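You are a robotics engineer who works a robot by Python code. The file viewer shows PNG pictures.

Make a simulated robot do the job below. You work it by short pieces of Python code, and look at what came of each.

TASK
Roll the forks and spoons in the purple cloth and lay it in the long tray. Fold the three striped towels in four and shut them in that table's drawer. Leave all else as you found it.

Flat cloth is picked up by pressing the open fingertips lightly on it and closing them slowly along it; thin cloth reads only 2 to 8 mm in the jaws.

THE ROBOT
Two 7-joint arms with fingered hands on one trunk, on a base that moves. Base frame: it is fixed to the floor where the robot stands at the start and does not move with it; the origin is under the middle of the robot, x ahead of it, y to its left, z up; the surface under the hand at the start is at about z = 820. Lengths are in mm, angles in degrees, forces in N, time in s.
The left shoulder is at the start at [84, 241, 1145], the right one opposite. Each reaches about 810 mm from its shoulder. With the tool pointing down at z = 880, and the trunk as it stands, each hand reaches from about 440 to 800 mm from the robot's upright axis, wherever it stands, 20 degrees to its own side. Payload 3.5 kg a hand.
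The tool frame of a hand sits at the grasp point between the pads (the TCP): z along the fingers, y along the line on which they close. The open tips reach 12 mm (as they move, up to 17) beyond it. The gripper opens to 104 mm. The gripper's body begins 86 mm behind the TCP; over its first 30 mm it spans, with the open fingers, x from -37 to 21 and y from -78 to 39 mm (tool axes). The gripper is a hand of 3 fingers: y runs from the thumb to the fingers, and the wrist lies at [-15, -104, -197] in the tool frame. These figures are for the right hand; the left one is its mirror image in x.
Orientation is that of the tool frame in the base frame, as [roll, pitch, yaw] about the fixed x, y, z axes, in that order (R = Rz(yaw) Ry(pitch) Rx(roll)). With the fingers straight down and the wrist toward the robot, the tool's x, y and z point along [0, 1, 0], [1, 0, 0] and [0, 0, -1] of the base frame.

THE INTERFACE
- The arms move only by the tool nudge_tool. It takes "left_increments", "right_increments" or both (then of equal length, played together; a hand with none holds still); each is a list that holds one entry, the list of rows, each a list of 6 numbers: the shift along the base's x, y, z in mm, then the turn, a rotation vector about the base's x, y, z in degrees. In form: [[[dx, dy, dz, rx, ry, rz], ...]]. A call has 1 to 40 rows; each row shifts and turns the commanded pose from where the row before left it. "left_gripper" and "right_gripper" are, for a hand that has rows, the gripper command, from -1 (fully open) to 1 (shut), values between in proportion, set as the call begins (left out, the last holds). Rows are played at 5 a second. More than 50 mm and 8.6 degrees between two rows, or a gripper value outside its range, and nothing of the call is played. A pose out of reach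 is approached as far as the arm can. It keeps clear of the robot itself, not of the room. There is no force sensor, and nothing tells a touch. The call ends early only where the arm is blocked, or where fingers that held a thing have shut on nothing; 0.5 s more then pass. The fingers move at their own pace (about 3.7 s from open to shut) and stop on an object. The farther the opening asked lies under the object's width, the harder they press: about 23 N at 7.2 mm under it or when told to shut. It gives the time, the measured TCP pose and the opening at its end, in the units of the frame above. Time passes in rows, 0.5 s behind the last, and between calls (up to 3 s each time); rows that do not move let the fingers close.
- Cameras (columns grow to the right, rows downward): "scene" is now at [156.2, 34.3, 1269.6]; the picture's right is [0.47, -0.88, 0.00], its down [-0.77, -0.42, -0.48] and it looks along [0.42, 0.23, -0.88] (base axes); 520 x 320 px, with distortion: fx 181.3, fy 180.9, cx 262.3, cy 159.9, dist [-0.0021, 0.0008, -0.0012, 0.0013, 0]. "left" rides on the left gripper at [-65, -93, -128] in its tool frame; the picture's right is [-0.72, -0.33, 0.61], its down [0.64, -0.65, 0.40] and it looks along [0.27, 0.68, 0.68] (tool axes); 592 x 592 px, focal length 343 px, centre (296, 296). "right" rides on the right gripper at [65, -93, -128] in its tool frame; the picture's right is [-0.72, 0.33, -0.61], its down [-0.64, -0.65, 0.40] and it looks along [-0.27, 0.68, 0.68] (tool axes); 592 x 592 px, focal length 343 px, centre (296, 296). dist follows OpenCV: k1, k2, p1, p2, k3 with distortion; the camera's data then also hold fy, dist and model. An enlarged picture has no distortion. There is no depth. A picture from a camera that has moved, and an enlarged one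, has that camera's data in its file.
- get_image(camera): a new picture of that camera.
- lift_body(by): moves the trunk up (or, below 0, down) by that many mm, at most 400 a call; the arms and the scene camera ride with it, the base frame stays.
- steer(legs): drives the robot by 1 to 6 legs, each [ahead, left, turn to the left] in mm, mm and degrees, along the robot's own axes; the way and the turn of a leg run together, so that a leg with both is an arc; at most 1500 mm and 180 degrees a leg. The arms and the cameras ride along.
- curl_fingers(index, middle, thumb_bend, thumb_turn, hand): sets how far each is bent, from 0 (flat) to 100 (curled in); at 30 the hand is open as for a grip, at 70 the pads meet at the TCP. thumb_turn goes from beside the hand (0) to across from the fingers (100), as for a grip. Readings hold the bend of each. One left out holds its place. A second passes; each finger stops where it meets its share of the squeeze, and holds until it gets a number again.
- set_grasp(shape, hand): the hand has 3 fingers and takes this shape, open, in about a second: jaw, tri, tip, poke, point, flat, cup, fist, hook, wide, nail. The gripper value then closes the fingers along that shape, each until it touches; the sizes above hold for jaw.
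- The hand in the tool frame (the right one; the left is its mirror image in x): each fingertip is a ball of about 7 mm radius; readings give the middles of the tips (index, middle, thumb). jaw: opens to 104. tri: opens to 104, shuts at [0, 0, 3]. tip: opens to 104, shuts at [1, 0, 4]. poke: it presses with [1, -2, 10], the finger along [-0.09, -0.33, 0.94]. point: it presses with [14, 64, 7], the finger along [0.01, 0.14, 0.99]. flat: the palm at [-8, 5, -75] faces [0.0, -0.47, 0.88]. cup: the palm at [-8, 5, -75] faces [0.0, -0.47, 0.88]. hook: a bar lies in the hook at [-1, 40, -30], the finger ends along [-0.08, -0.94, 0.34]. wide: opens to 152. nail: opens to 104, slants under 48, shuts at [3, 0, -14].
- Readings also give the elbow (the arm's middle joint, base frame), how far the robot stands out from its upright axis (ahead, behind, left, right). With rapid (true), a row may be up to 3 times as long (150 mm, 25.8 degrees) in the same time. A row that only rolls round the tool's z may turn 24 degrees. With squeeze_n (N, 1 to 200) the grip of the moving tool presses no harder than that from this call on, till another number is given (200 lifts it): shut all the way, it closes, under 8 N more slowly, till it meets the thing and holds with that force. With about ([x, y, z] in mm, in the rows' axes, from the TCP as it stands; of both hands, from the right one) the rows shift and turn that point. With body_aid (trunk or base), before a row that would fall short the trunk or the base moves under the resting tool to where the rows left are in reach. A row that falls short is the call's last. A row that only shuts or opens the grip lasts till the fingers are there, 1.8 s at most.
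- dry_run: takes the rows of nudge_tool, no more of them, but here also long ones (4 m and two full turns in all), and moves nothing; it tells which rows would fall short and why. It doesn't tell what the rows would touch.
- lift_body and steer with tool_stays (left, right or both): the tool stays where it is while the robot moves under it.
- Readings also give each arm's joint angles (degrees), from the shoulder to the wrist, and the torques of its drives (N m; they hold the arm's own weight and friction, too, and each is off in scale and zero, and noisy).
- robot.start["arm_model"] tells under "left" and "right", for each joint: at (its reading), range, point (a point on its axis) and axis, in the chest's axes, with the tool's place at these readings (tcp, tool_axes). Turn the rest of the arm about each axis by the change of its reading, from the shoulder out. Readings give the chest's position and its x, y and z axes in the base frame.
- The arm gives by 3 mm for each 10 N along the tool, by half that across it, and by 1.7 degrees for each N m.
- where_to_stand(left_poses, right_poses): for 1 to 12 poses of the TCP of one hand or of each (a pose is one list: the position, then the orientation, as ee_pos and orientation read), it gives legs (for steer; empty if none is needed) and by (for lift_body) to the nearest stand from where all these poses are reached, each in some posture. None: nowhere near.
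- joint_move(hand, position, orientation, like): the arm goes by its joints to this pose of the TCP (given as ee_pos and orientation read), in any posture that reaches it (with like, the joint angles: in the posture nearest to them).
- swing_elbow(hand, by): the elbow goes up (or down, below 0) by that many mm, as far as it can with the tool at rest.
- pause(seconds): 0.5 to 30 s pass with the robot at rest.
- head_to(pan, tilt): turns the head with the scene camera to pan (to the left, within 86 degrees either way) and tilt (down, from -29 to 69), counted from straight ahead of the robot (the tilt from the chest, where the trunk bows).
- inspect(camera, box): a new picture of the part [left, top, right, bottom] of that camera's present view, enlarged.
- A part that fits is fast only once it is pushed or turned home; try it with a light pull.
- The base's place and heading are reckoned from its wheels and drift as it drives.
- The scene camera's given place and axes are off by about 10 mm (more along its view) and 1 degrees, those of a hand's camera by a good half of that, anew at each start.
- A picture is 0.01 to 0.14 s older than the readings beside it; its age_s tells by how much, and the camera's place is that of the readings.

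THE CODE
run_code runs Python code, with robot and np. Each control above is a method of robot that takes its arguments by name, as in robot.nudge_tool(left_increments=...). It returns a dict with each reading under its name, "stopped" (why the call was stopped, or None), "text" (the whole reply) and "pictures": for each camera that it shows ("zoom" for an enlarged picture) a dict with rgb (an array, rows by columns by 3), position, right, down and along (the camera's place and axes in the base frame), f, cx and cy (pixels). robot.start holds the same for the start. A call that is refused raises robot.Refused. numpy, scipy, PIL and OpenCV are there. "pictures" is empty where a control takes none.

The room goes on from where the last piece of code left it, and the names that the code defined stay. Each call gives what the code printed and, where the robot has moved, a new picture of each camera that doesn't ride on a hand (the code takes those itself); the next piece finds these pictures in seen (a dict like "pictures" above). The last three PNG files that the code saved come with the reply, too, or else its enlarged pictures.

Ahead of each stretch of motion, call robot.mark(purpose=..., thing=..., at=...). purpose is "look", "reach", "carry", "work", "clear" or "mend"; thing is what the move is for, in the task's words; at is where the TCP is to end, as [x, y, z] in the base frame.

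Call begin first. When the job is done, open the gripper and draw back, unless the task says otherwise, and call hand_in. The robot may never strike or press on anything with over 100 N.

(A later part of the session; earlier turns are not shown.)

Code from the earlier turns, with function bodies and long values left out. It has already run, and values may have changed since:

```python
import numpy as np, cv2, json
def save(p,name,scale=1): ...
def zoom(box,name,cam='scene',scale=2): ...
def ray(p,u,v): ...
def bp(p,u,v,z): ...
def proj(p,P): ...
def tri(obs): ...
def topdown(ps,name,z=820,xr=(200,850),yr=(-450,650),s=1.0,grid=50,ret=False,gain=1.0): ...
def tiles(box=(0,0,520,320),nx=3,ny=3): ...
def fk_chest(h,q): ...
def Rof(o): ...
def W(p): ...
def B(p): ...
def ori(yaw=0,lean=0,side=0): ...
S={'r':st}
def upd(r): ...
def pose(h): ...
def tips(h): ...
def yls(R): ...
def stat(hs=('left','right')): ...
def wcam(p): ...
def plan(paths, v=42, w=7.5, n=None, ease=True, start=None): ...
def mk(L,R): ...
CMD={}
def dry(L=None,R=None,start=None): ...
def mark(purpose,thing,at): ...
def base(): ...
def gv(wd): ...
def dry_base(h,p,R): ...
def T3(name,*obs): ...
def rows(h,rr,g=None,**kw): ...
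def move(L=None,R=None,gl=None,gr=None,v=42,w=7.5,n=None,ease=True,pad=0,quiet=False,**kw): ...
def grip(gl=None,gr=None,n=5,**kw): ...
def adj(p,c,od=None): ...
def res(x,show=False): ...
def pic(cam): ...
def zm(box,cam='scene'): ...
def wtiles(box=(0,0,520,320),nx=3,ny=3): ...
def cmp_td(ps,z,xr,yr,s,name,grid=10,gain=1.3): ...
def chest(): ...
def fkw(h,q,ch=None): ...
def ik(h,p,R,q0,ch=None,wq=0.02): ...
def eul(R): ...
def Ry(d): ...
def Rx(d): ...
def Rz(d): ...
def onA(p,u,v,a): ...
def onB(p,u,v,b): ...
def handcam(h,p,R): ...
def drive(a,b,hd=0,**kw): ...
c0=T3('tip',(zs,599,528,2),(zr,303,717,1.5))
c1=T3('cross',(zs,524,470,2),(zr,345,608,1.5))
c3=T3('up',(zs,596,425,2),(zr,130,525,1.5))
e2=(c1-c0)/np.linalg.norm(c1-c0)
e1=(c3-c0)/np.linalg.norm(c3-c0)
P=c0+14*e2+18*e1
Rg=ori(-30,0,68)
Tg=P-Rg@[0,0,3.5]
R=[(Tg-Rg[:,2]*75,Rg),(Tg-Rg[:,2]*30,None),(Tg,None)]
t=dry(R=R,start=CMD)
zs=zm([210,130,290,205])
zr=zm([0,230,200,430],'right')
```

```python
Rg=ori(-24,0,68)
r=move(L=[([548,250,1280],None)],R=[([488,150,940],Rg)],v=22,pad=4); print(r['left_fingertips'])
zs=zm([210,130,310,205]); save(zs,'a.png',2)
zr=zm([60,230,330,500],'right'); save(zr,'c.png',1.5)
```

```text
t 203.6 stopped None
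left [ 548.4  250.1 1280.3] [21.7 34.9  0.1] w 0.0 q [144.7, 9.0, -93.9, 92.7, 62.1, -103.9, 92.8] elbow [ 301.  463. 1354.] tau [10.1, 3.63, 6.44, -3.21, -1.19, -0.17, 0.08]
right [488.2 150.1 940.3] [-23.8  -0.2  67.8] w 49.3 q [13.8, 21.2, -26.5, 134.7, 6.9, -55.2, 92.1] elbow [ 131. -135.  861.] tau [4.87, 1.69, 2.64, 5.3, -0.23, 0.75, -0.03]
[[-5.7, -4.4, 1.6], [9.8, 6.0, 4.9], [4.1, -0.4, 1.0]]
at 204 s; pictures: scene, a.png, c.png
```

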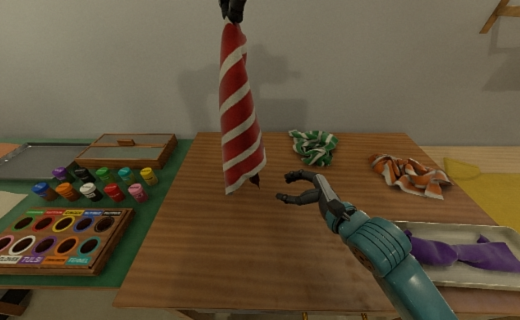

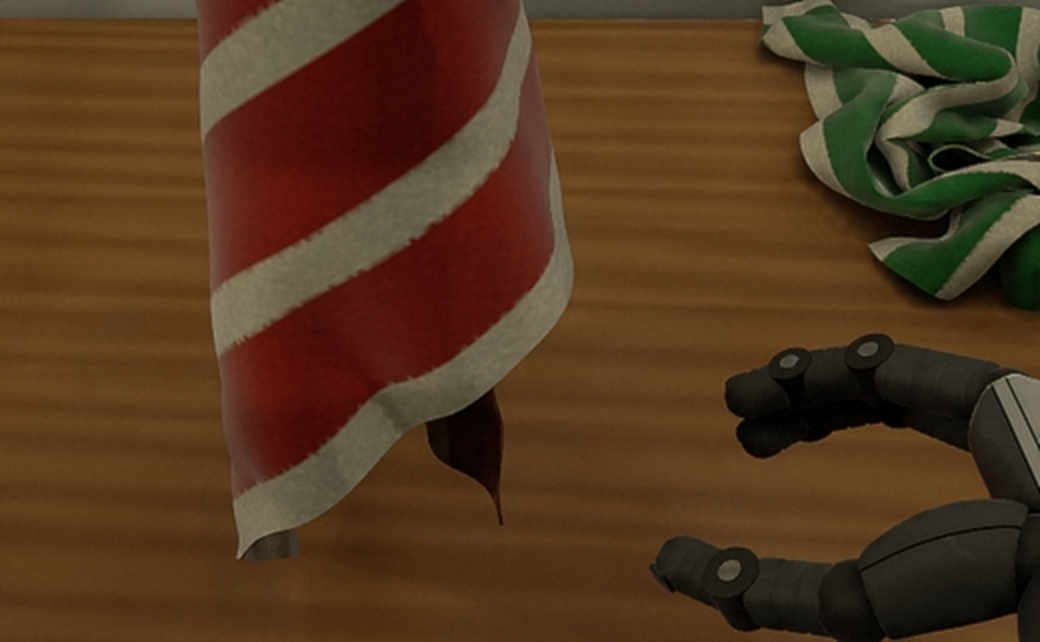

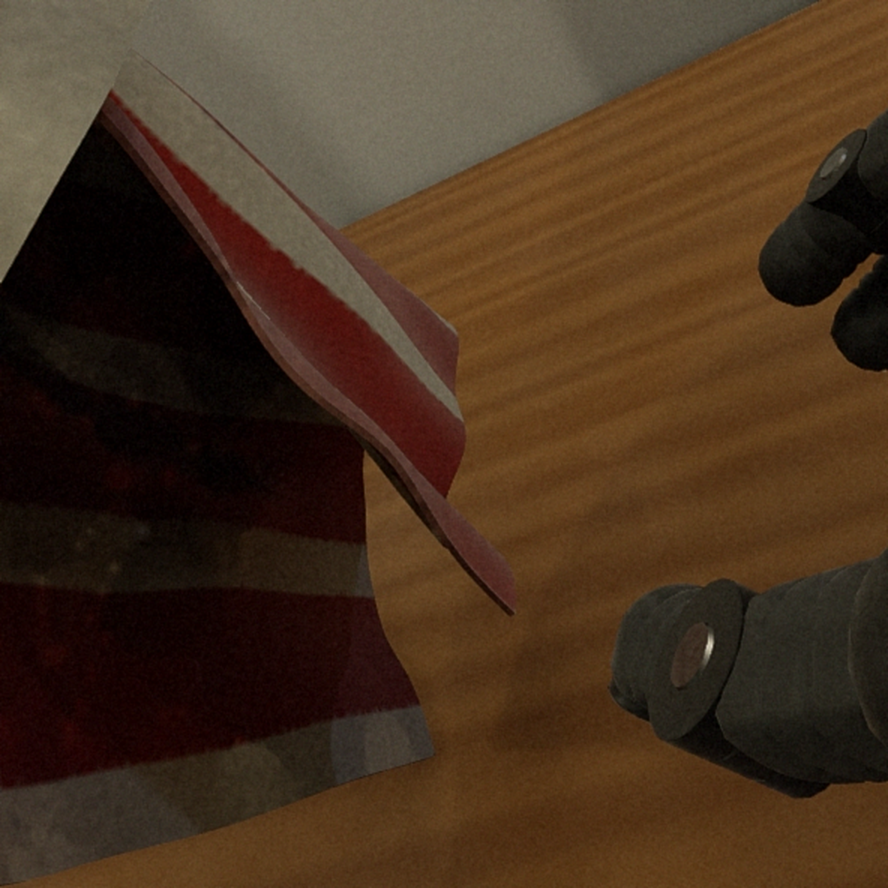

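```python
c0=T3('tip',(zs,501,525,2),(zr,513,613,1.5)); c1=T3('cross',(zs,441,460,2),(zr,447,545,1.5))
P=c0+np.array([15,7,15]); Rg=ori(-34,0,66); Tg=P-Rg@[0,0,3.5]
r=upd(robot.swing_elbow(hand='right',by=70)); stat(['right'])
R=[(Tg-Rg[:,2]*32,Rg),(Tg,None)]
t=dry(R=R,start=CMD)
if 'every row' in t:
    r=move(R=R,gr=gv(42),v=20)
    zr=zm([130,230,400,500],'right'); save(zr,'a.png',1.2)
    r=grip(gr=1,n=1,squeeze_n=23); print(r['right_fingertips'],r['left_fingertips'])
    zr=zm([130,230,400,500],'right'); save(zr,'b.png',1.2)
    zs=zm([200,120,330,215]); save(zs,'c.png',2)
```

```text
tip [503.6 221.1 905.6] [3.3, 3.3]
cross [529.3 241.8 905.8] [2.3, 2.3]
t 208.4 stopped None
right [488.3 150.1 940.3] [-24.   -0.1  67.9] w 49.3 q [32.6, 41.8, -50.4, 134.5, -4.4, -54.2, 126.7] elbow [ 196. -223.  931.] tau [7.1, 3.67, 4.35, 3.98, -0.49, 0.53, -0.12]
every row is in reach
right fingertips at the last pose, as now bent (base frame): [[486.0, 328.0, 926.0], [484.0, 322.0, 911.0], [424.0, 349.0, 921.0]]
t 210.2 stopped None
right [517.5 225.9 922.1] [-34.    0.2  66. ] w 42.9 q [35.3, 18.4, -57.2, 121.8, -20.6, -69.5, 126.0] elbow [ 226. -111.  886.] tau [7.04, -0.31, 3.7, 5.35, -0.63, 0.37, -0.08]
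[[5.4, 0.1, 2.6], [-10.3, -0.1, 4.0], [-0.5, -8.3, 4.2]] [[-5.7, -4.4, 1.6], [9.8, 6.0, 4.9], [4.1, -0.4, 1.0]]
at 213 s; pictures: scene, a.png, b.png, c.png
```

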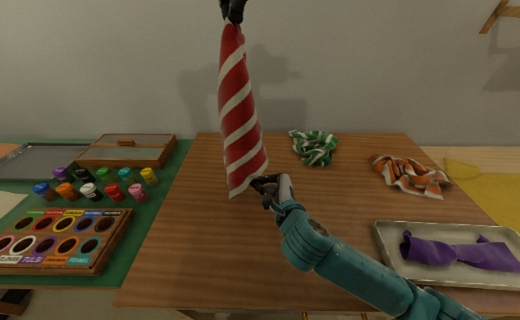

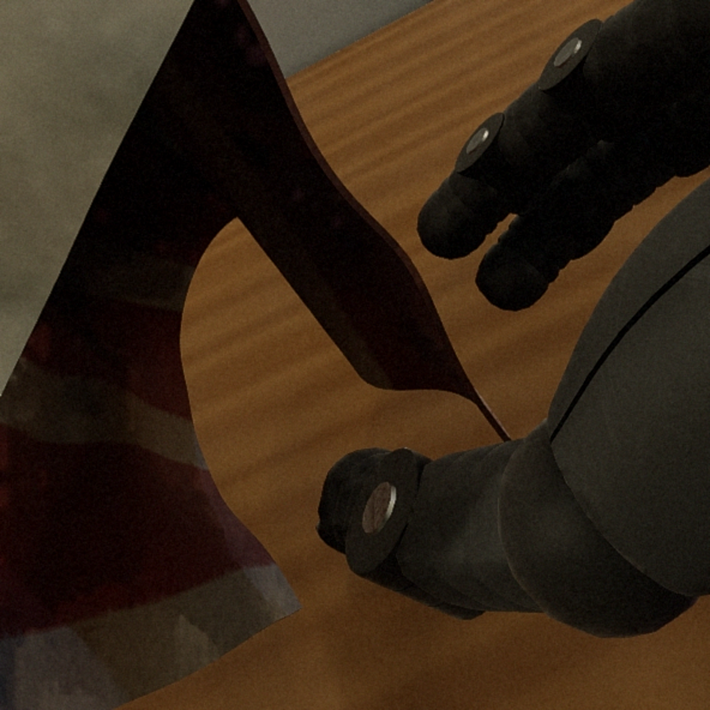

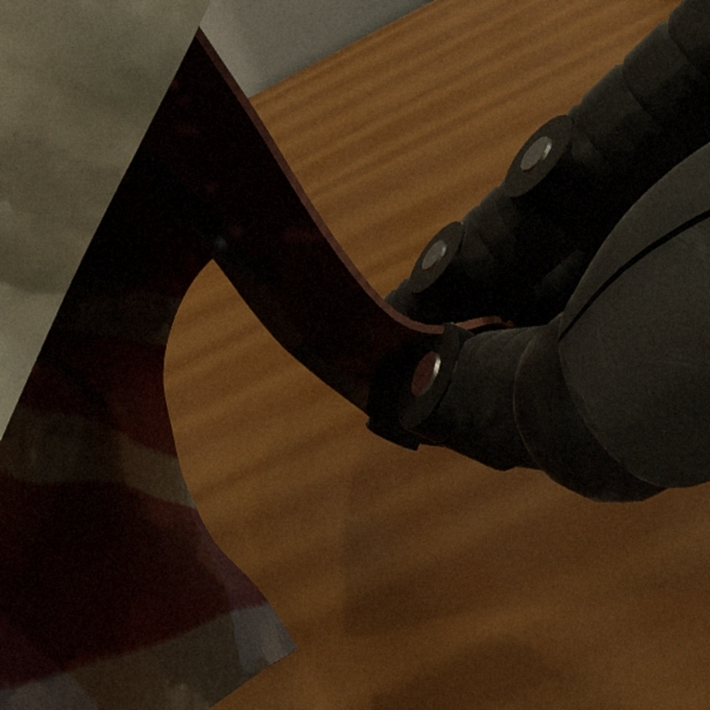

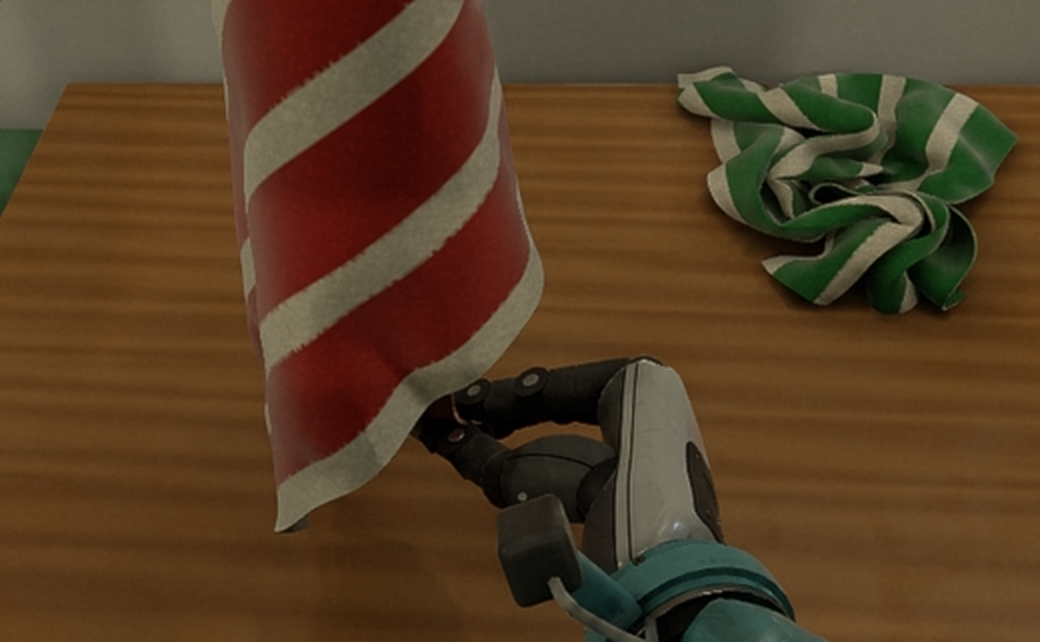

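```python
L=[([545,275,1265],ori(-5,32)),([535,340,1215],ori(-25,25)),([540,378,1160],ori(-25,15))]
R=[([570,140,965],ori(-18,0,50)),([575,50,1060],ori(0,8,25)),([540,25,1160],ori(20,15,0))]
for l_,r_ in zip(L,R): print(np.linalg.norm(np.array(l_[0])-r_[0]))
t=dry(L=L,R=R,start=CMD)
if 'every row' in t:
    mark('work','red striped towel',[540,25,1160])
    r=move(L=L,R=R,v=28,w=6,pad=2); print(r['left_fingertips'],r['right_fingertips'])
    zs=zm([110,20,410,260]); save(zs,'a.png',2)
    pl7=pic('left'); pr7=pic('right'); save(pl7,'b.png',1.5); save(pr7,'c.png',1.5)
```

```text
329.92423372647244
331.2476415010377
353.0
every row is in reach
left fingertips at the last pose, as now bent (base frame): [[439.0, 483.0, 1158.0], [452.0, 496.0, 1157.0], [444.0, 491.0, 1160.0]]
right fingertips at the last pose, as now bent (base frame): [[519.0, 149.0, 1157.0], [527.0, 138.0, 1156.0], [516.0, 139.0, 1154.0]]
t 220.0 stopped None
left [ 541.2  378.1 1160.4] [-25.   15.   -0.1] w 0.0 q [127.0, 54.8, -87.8, 111.9, 83.4, -63.3, 38.5] elbow [ 256.  673. 1236.] tau [9.68, -3.73, 8.71, -1.53, -0.53, 0.43, 0.09]
right [ 540.    25.  1160.1] [20.1 14.9 -0.1] w 0.0 q [97.7, 47.2, -49.2, 114.5, 68.0, -88.4, 40.0] elbow [ 310. -244. 1155.] tau [10.66, 1.31, 6.03, -0.18, -0.44, 0.54, 0.03]
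[[-10.3, -0.5, 3.0], [12.4, 5.6, 4.9], [4.0, -2.6, 0.2]] [[5.4, 0.1, 2.6], [-8.7, 0.2, 2.7], [-1.0, -6.8, 3.1]]
at 221 s; pictures: scene, a.png, b.png, c.png
```

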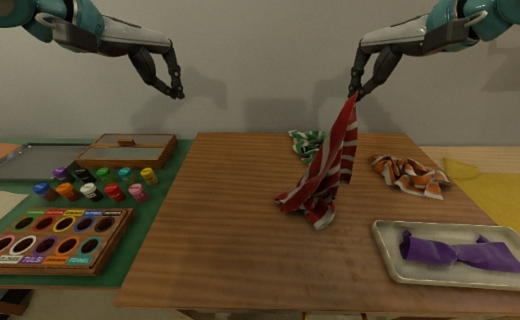

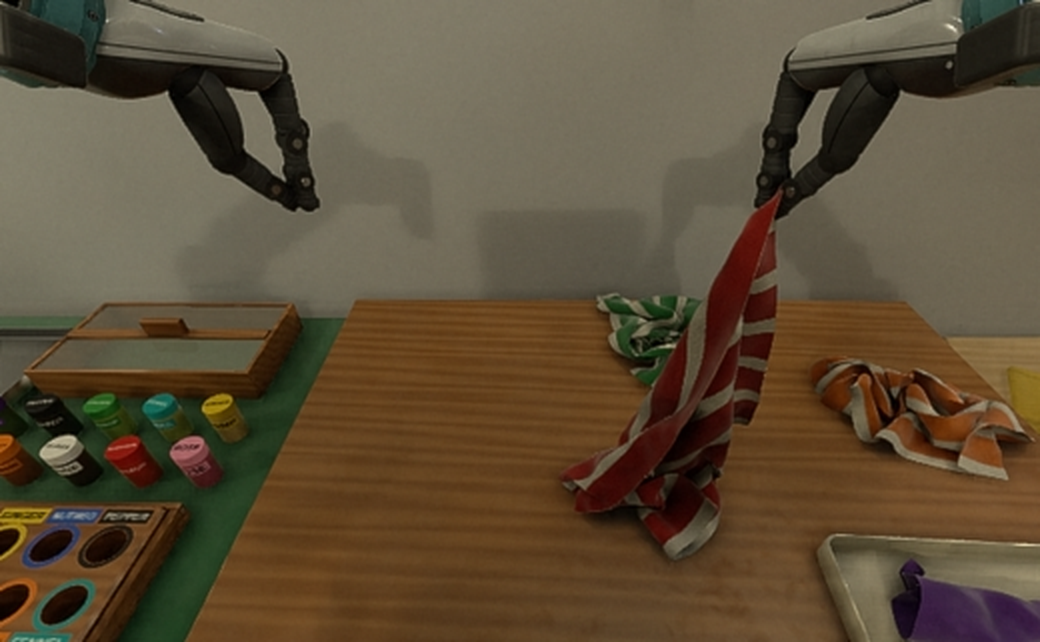

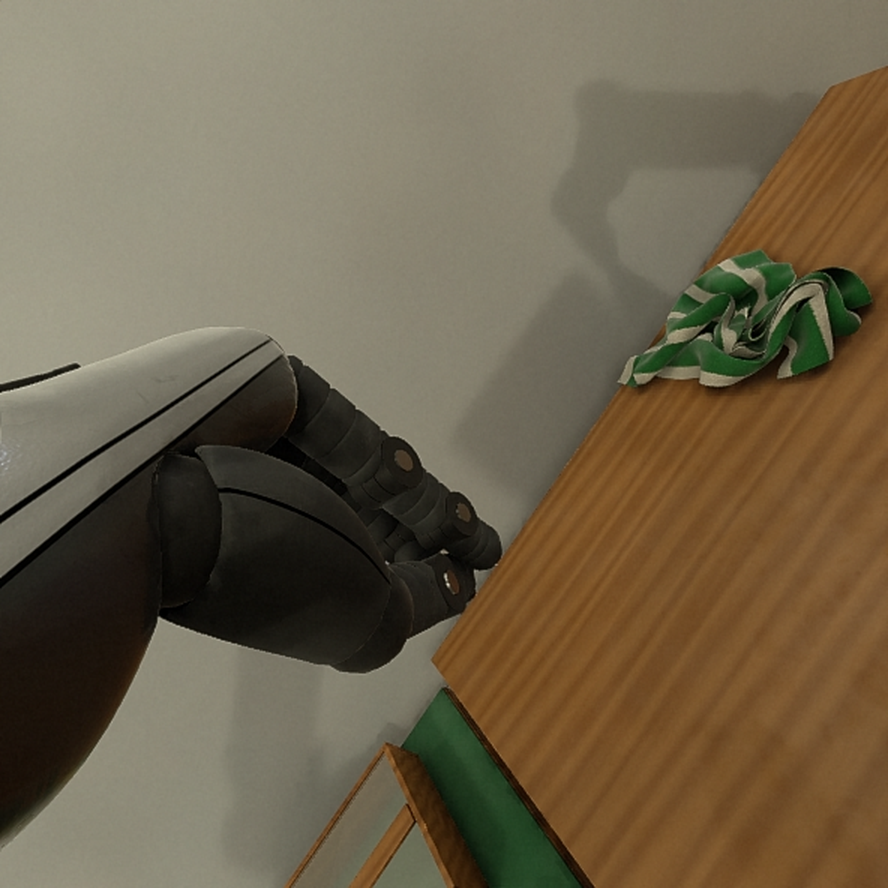

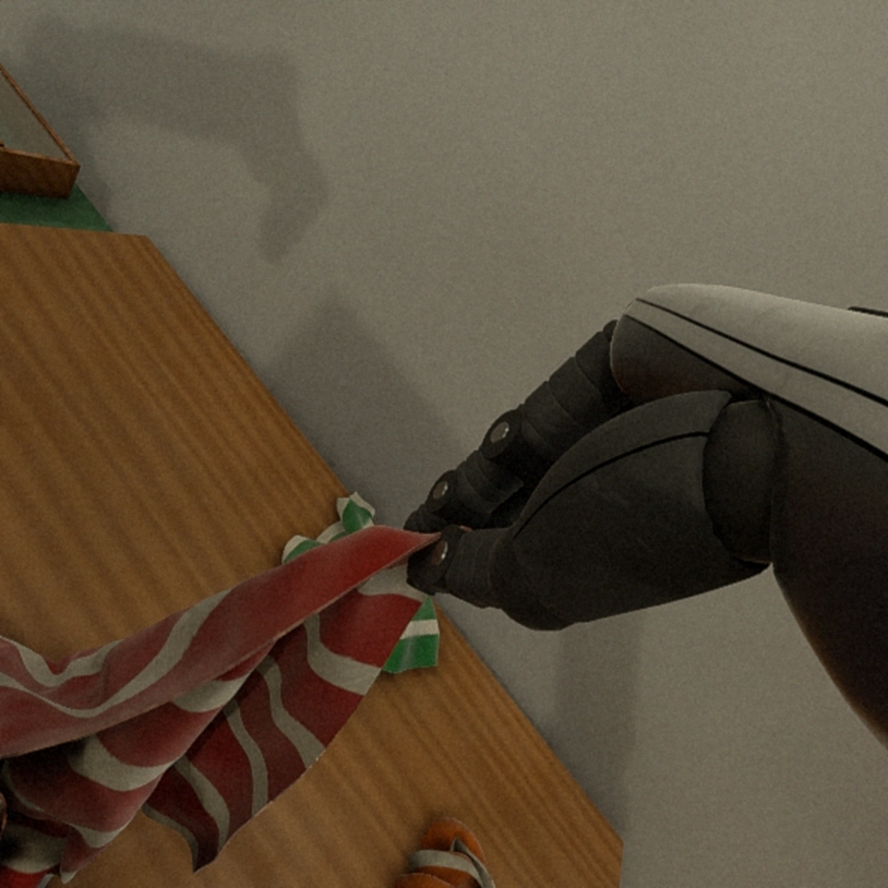

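```python
R=[([535,90,1250],ori(20,25)),([540,160,1290],ori(15,33))]
L=[([510,400,1070],ori(-10,8,-30)),([490,350,965],ori(10,0,-62))]
t=dry(L=L,R=R,start=CMD)
if 'every row' in t:
    mark('mend','red striped towel',[510,200,930])
    r=move(L=L,R=R,gl=gv(44),v=28,w=7,pad=3); print(r['left_fingertips'],r['right_fingertips'])
    zs=zm([180,20,380,230]); save(zs,'a.png',2)
    pl7=pic('left'); pr7=pic('right'); save(pl7,'b.png',1.5); save(pr7,'c.png',1.5)
```

```text
every row is in reach
left fingertips at the last pose, as now bent (base frame): [[403.0, 444.0, 970.0], [405.0, 454.0, 953.0], [398.0, 449.0, 962.0]]
right fingertips at the last pose, as now bent (base frame): [[490.0, 281.0, 1288.0], [497.0, 268.0, 1288.0], [488.0, 272.0, 1284.0]]
t 226.7 stopped None
left [490.7 349.6 965.4] [  9.9  -0.  -61.9] w 44.1 q [74.6, 73.5, -83.7, 129.8, 22.3, -20.9, 127.3] elbow [ 184.  723. 1099.] tau [7.7, 4.43, 8.18, 2.63, -0.26, 0.31, -0.1]
right [ 540.3  160.4 1290.2] [15. 33.  0.] w 0.0 q [115.6, 23.0, -55.2, 106.6, 50.3, -94.6, 56.9] elbow [ 360. -133. 1237.] tau [11.27, 0.79, 5.99, -1.03, -0.76, 0.41, 0.06]
[[-5.9, 29.1, 3.5], [10.9, 30.2, 3.2], [0.0, -29.7, 3.1]] [[5.4, 0.1, 2.6], [-8.7, 0.2, 2.7], [-1.0, -6.8, 3.1]]
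at 227 s; pictures: scene, a.png, b.png, c.png
```

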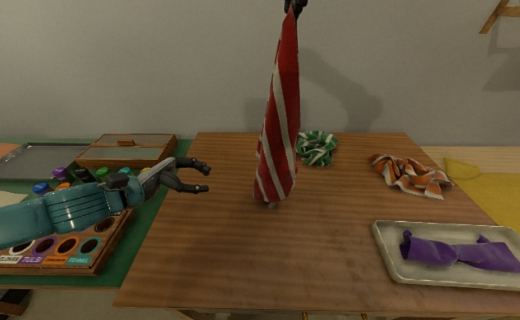

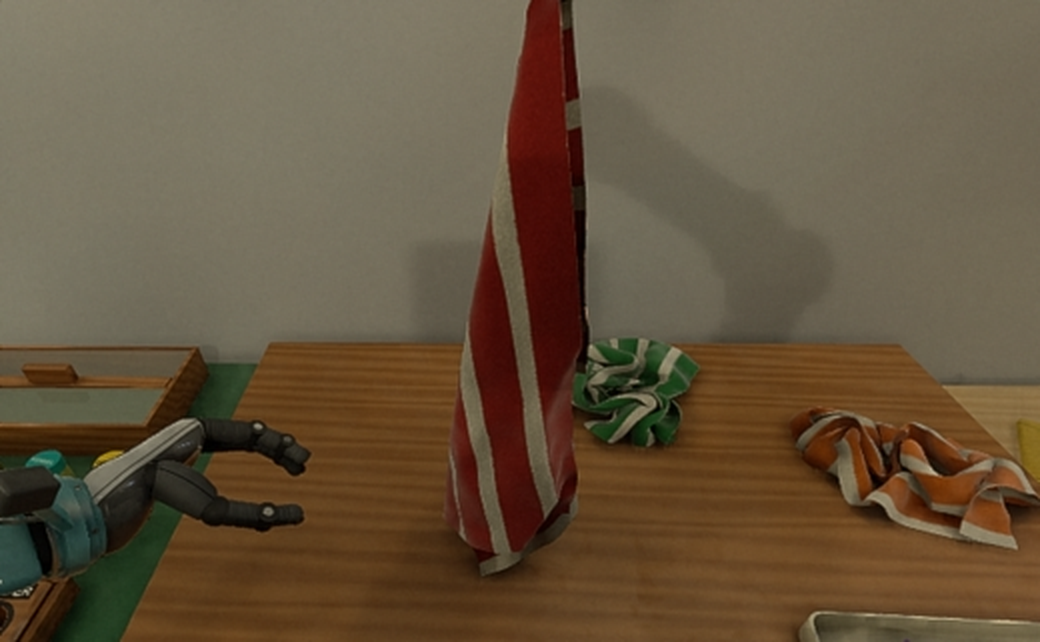

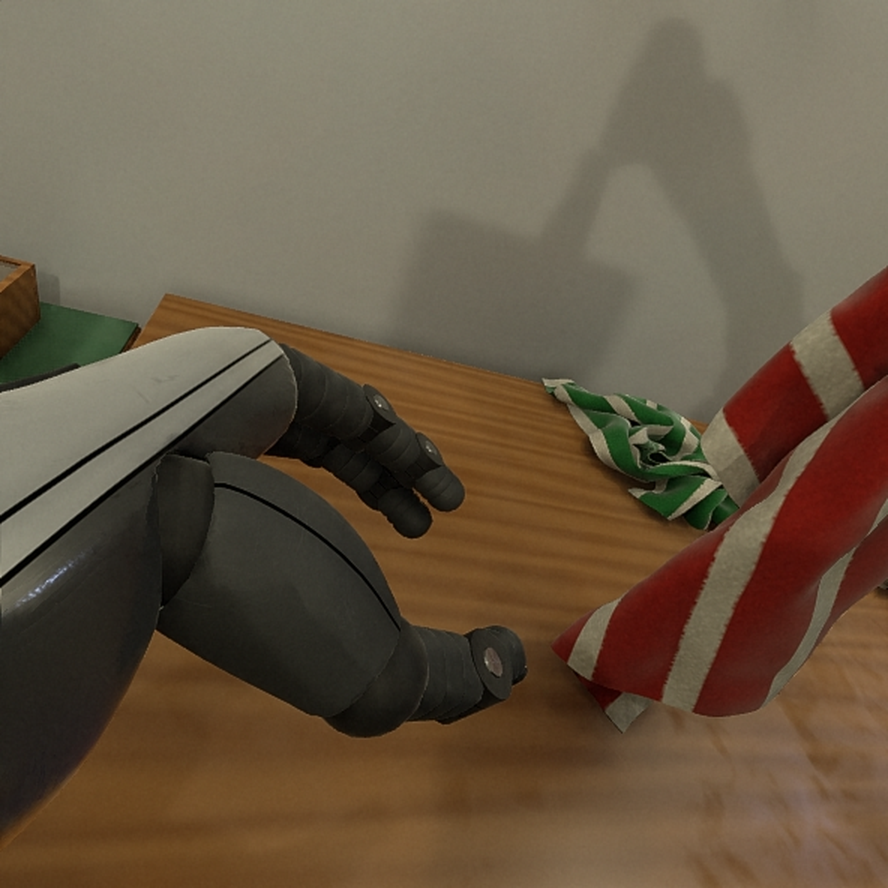

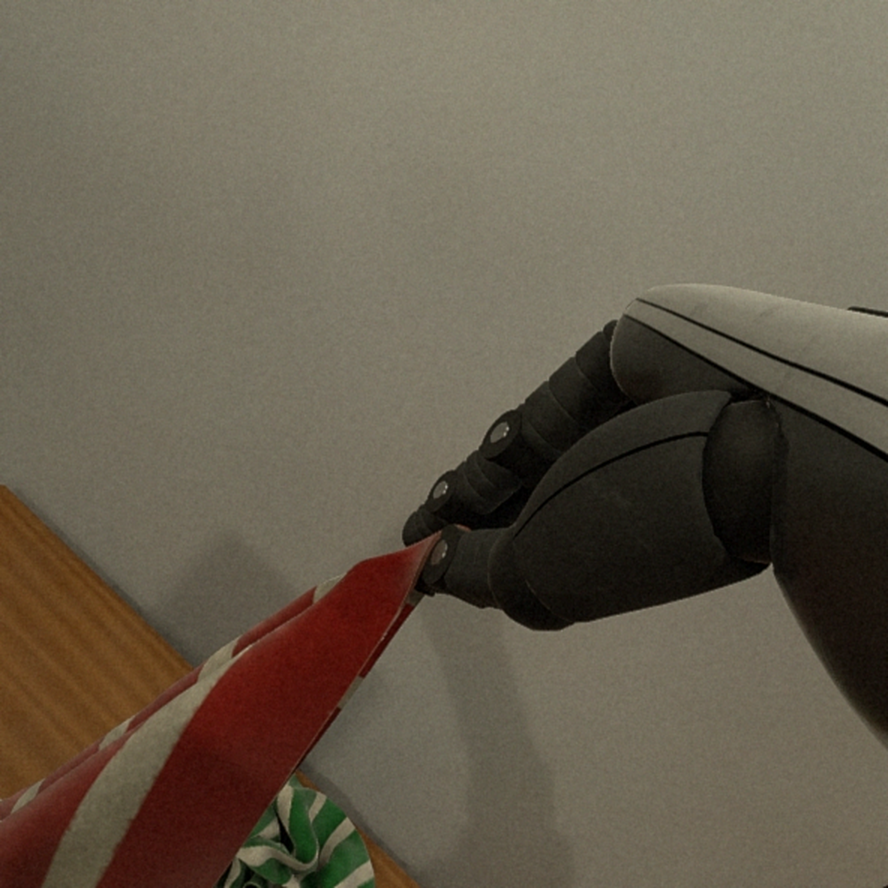

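```python
for p,o in(([560,120,1290],ori(-35,35)),([580,100,1290],ori(-45,45)),([570,130,1290],ori(-45,55)),([560,60,1290],ori(-55,45))):
    q,e=ik('right',np.array(p,float),o,S['r']['right_joint angles']); print(np.round(q),round(e,1)); dry(R=[(p,o)],start=CMD)
zs=zm([235,140,315,215]); save(zs,'a.png',2)
```

```text
[ 141.    7.  -93.   84.   57. -115.   91.] 0.0
every row is in reach
right fingertips at the last pose, as now bent (base frame): [[523.0, 246.0, 1288.0], [518.0, 232.0, 1288.0], [515.0, 241.0, 1284.0]]
[ 145.    1. -106.   80.   57. -115.   97.] 0.0
every row is in reach
right fingertips at the last pose, as now bent (base frame): [[548.0, 230.0, 1288.0], [540.0, 217.0, 1288.0], [540.0, 227.0, 1283.0]]
[ 148.   -6. -114.   81.   58. -115.  104.] 0.0
every row is in reach
right fingertips at the last pose, as now bent (base frame): [[532.0, 257.0, 1289.0], [524.0, 244.0, 1289.0], [525.0, 253.0, 1283.0]]
[ 153.    0. -118.   81.   71. -115.  104.] 0.0
every row is in reach
right fingertips at the last pose, as now bent (base frame): [[538.0, 186.0, 1288.0], [528.0, 175.0, 1288.0], [530.0, 184.0, 1283.0]]
at 229 s; pictures: scene, a.png
```

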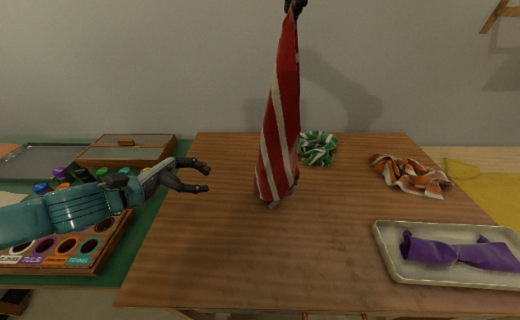

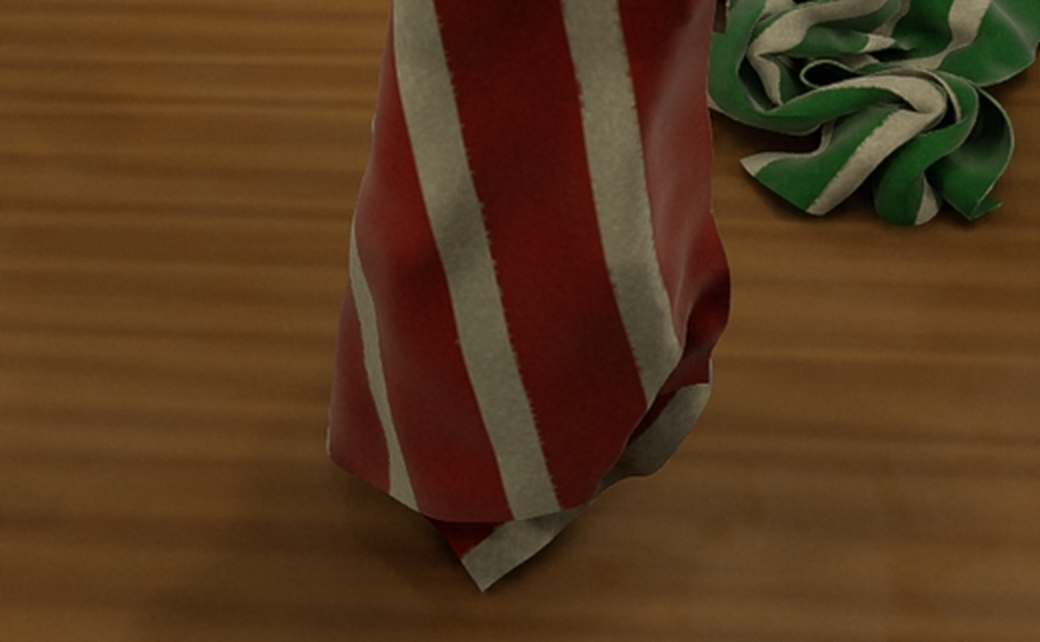

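```python
R=[([555,135,1292],ori(-15,38)),([570,110,1292],ori(-48,42))]
L=[([460,320,960],ori(-30,5,-15)),([430,250,935],ori(-62,5,35))]
t=dry(L=L,R=R,start=CMD)
if 'every row' in t:
    r=move(L=L,R=R,v=28,w=8,pad=3); print(r['left_fingertips'],r['right_fingertips'])
    zs=zm([250,130,340,215]); save(zs,'a.png',2)
    pl7=pic('left'); save(pl7,'b.png',1.5)
```

```text
every row is in reach
left fingertips at the last pose, as now bent (base frame): [[382.0, 315.0, 931.0], [392.0, 324.0, 941.0], [346.0, 362.0, 931.0]]
right fingertips at the last pose, as now bent (base frame): [[536.0, 237.0, 1290.0], [528.0, 225.0, 1290.0], [528.0, 235.0, 1286.0]]
t 232.9 stopped None
left [430.5 250.1 935.8] [-61.8   5.   35.2] w 44.1 q [114.8, 26.3, -116.1, 141.1, 26.7, -73.7, 60.3] elbow [ 358.  555. 1205.] tau [10.03, 0.57, 7.32, 0.82, -0.81, -0.21, 0.07]
right [ 569.5  110.5 1292.7] [-48.1  41.8   0.1] w 0.0 q [146.9, -2.5, -108.1, 74.3, 63.4, -115.4, 97.9] elbow [ 298.    3. 1358.] tau [10.54, 4.91, 3.64, -3.79, -0.98, -0.28, 0.12]
[[-5.9, 29.1, 3.5], [10.9, 30.2, 3.2], [0.0, -29.7, 3.1]] [[6.0, 1.4, 4.5], [-9.1, -2.6, 2.9], [0.4, -6.7, 4.0]]
at 233 s; pictures: scene, a.png, b.png
```

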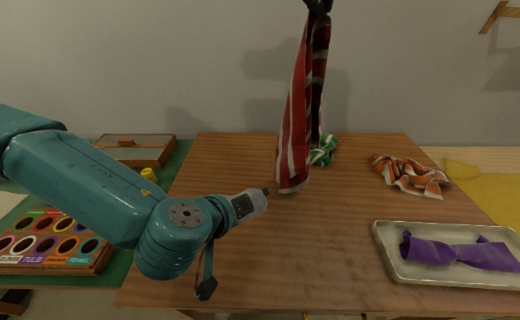

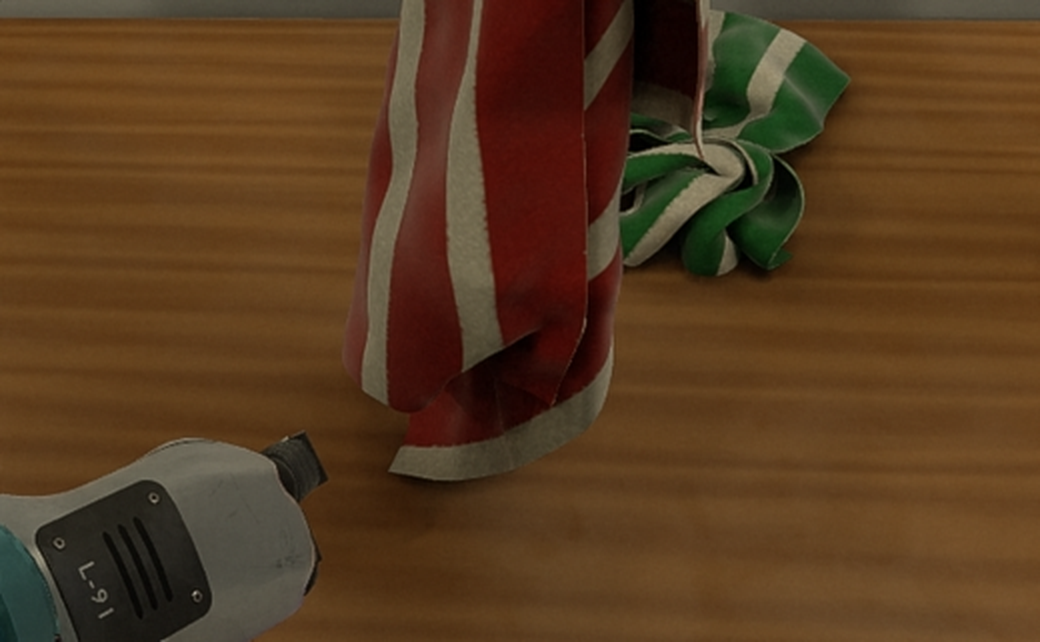

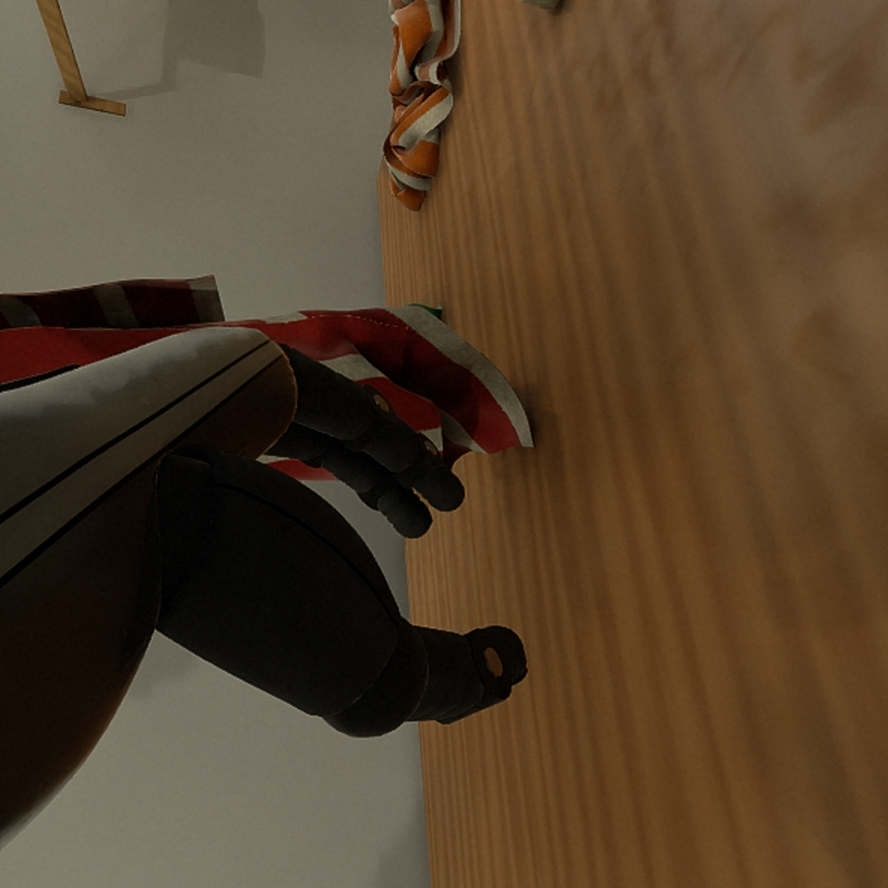

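```python
zs=zm([265,150,325,200]); save(zs,'a.png',2)
zl=zm([190,170,370,350],'left'); save(zl,'b.png',1.5)
```

```text
at 234 s; pictures: a.png, b.png
```

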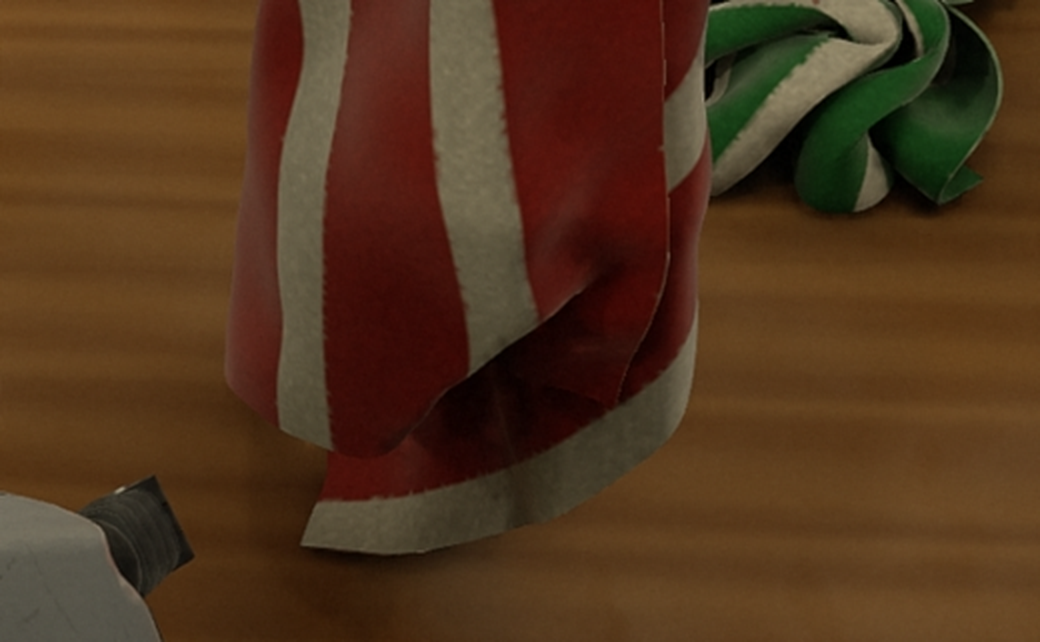

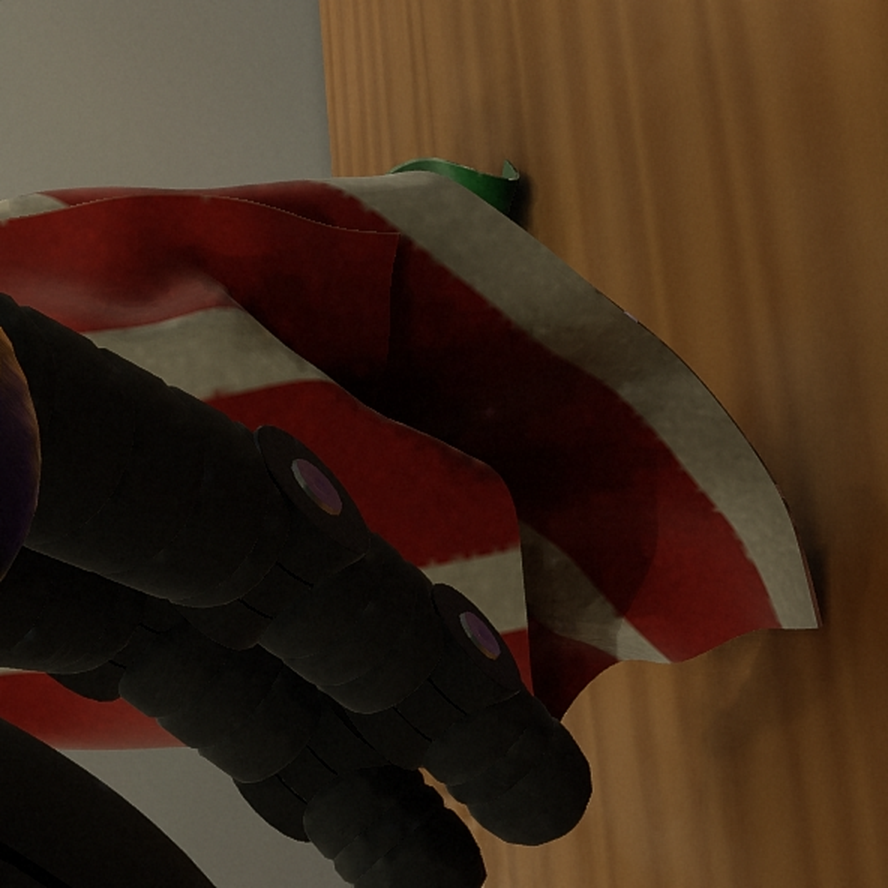

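```python
c0=T3('tip',(zs,617,409,2),(zl,398,235,1.5)); c1=T3('cross',(zs,535,378,2),(zl,385,372,1.5)); c3=T3('up',(zs,667,265,2),(zl,205,197,1.5))
T3('pleat',(zs,585,290,2),(zl,232,303,1.5)); T3('stripe',(zs,470,375,2),(zl,330,380,1.5)); T3('stripe2',(zs,333,450,2),(zl,520,549,1.5))
T3('wall white',(zs,697,320,2),(zl,335,183,1.5)); T3('diag',(zs,302,546,2),(zl,818,628,1.5)); T3('wall edge',(zs,660,465,2),(zl,500,212,1.5))
print(tips('right'))
```

```text
tip [526.4  96.7 915.9] [0.7, 0.7]
cross [537.8 115.5 915.8] [3.6, 3.6]
up [535.8  88.1 949.6] [1.0, 1.0]
pleat [535.8 107.  944.5] [1.7, 1.7]
stripe [521.8 130.9 931.8] [0.4, 0.4]
stripe2 [529.  157.5 898.3] [0.3, 0.3]
wall white [544.6  75.5 922.9] [1.2, 1.2]
diag [559.1 158.8 824.2] [0.3, 0.3]
wall edge [531.   84.1 892.8] [2.2, 2.2]
[[ 576.69432559  111.48036107 1290.28897912]
 [ 562.76588795  104.38673976 1288.78925862]
 [ 568.27579283  112.47414301 1285.25303793]]
at 234 s; pictures: none, as the robot has not moved
```

```python
r=move(R=[([575,135,1262],ori(-44,42))],L=[([440,255,925],ori(-55,5,45))],v=20)
r=drive(-108,205,0); stat(); print(r['right_fingertips'])
zs=zm([245,140,335,215]); save(zs,'a.png',2)
pl7=pic('left'); save(pl7,'b.png',1.5)
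```

```text
t 235.6 stopped None
left [440.5 254.6 925.7] [-54.8   5.2  45.1] w 44.1 q [111.0, 16.1, -118.6, 138.5, 22.3, -92.0, 65.2] elbow [ 377.  504. 1187.] tau [9.61, -0.25, 6.79, 0.85, -0.77, -0.55, 0.09]
right [ 574.7  135.2 1262.6] [-43.9  42.    0.1] w 0.0 q [142.9, -3.5, -105.8, 77.1, 60.2, -115.1, 100.7] elbow [ 312.    9. 1342.] tau [11.16, 4.32, 4.22, -3.76, -0.83, -0.44, 0.12]
base [-1.128e+02  2.054e+02 -1.000e-01] None
t 237.1 stopped None
left [327.4 256.  926. ] [-55.5   5.2  45.1] w 44.1 q [111.0, 16.1, -118.6, 138.5, 22.4, -91.9, 65.2] elbow [ 267.  505. 1187.] tau [9.76, 0.81, 6.77, 0.99, -0.98, -0.45, 0.1]
right [ 460.5  135.4 1262.9] [-44.5  42.    0.1] w 0.0 q [142.9, -3.5, -105.8, 77.1, 60.2, -115.0, 100.7] elbow [ 197.   12. 1342.] tau [11.38, 4.12, 4.18, -3.24, -0.86, -0.4, 0.12]
[[6.0, 1.4, 4.5], [-9.1, -2.6, 2.9], [0.4, -6.7, 4.0]]
at 237 s; pictures: scene, a.png, b.png
```

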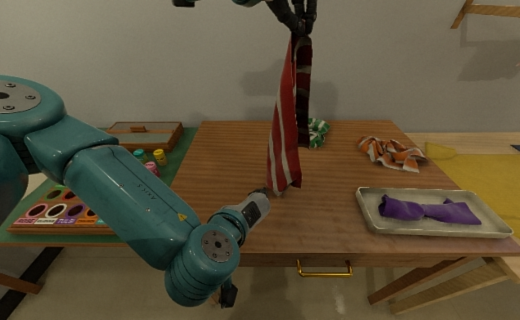

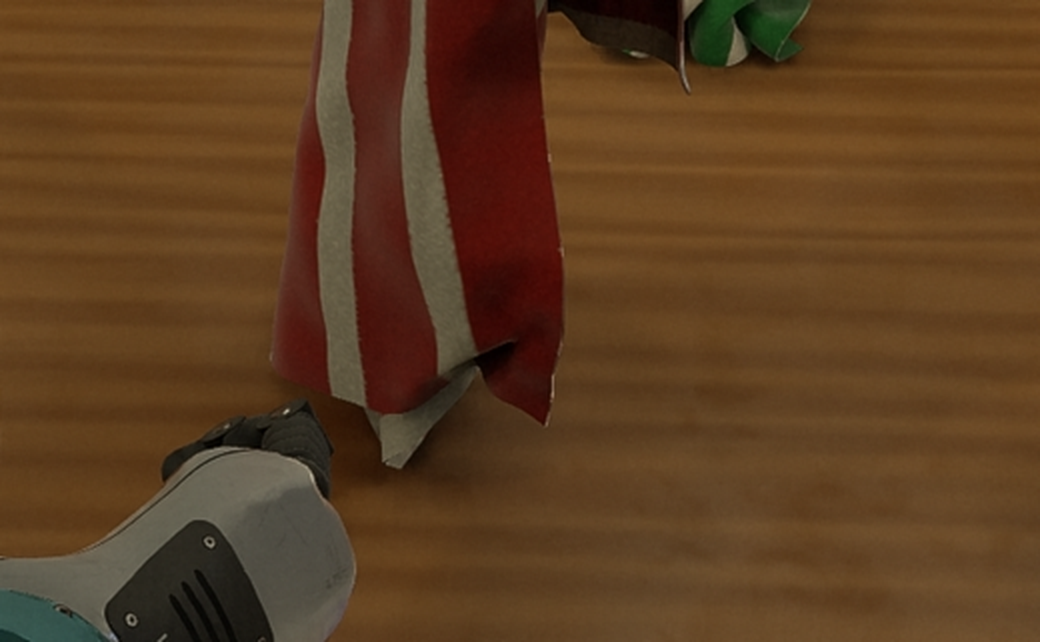

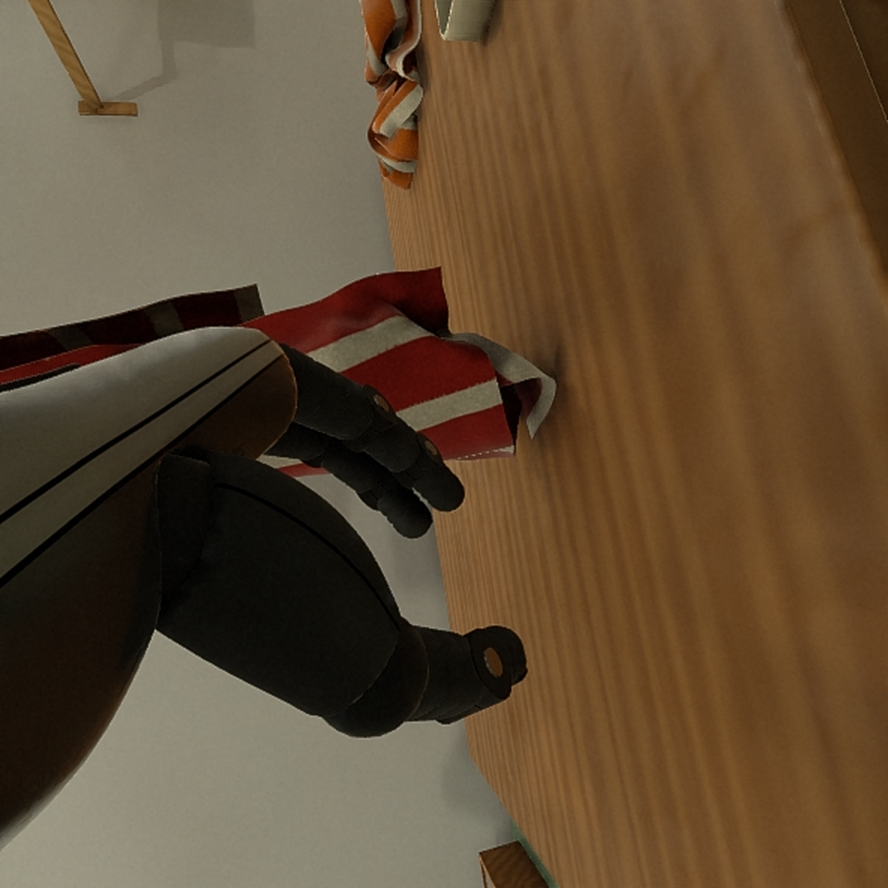

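```python
T3('tip before',(zs,547,427,2),(pl7,441,267,1.5))
zs=zm([260,160,320,205]); save(zs,'a.png',2)
zl=zm([210,140,390,320],'left'); save(zl,'b.png',1.5)
```

```text
tip before [390.8 119.9 899.9] [5.5, 5.5]
at 241 s; pictures: a.png, b.png
```

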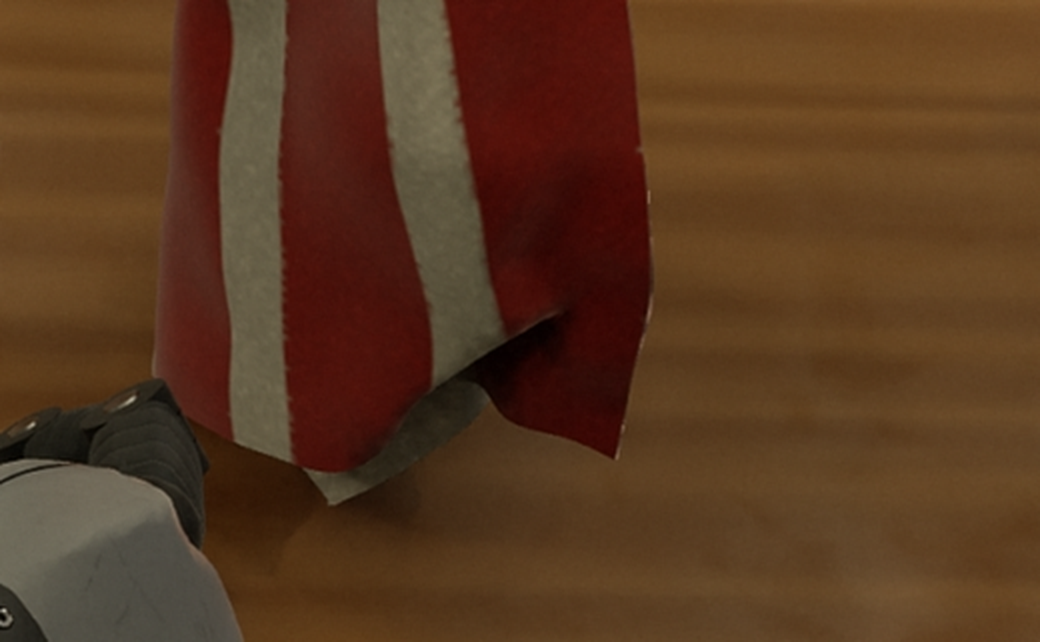

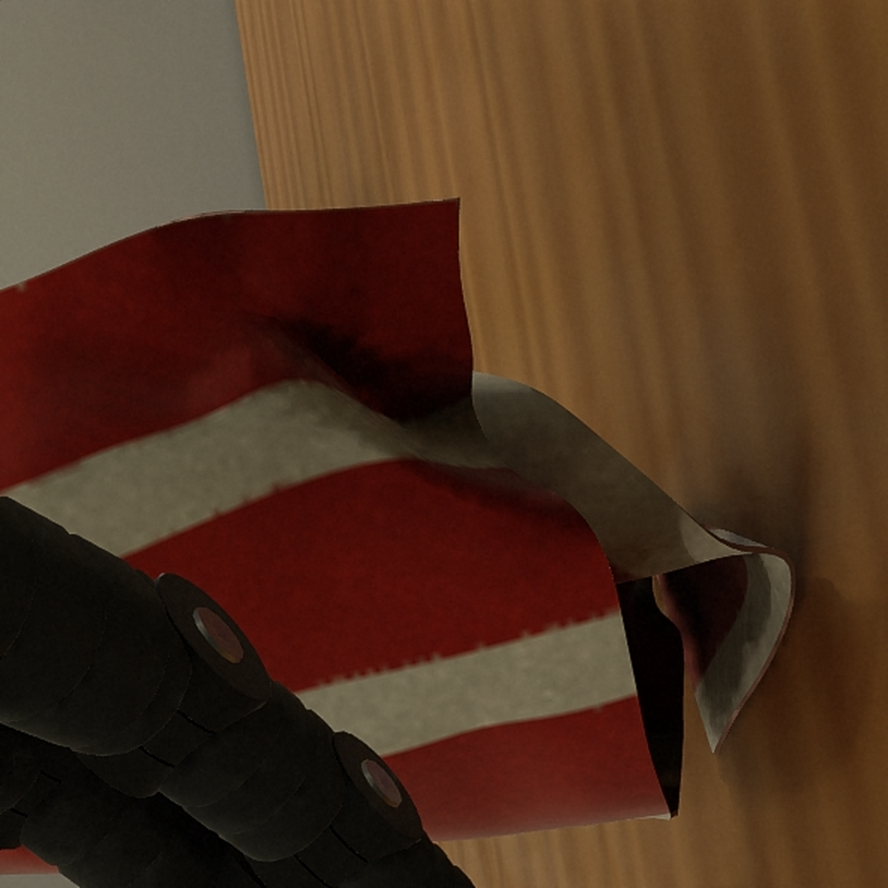

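```python
print(stat())
s0=pic('scene'); l0=pic('left'); r0=pic('right')
save(s0,'a.png',2); save(l0,'b.png',1.5); save(r0,'c.png',1.5)
```

```text
t 237.1 stopped None
left [327.4 256.  926. ] [-55.5   5.2  45.1] w 44.1 q [111.0, 16.1, -118.6, 138.5, 22.4, -91.9, 65.2] elbow [ 267.  505. 1187.] tau [9.76, 0.81, 6.77, 0.99, -0.98, -0.45, 0.1]
right [ 460.5  135.4 1262.9] [-44.5  42.    0.1] w 0.0 q [142.9, -3.5, -105.8, 77.1, 60.2, -115.0, 100.7] elbow [ 197.   12. 1342.] tau [11.38, 4.12, 4.18, -3.24, -0.86, -0.4, 0.12]
None
at 243 s; pictures: a.png, b.png, c.png
```

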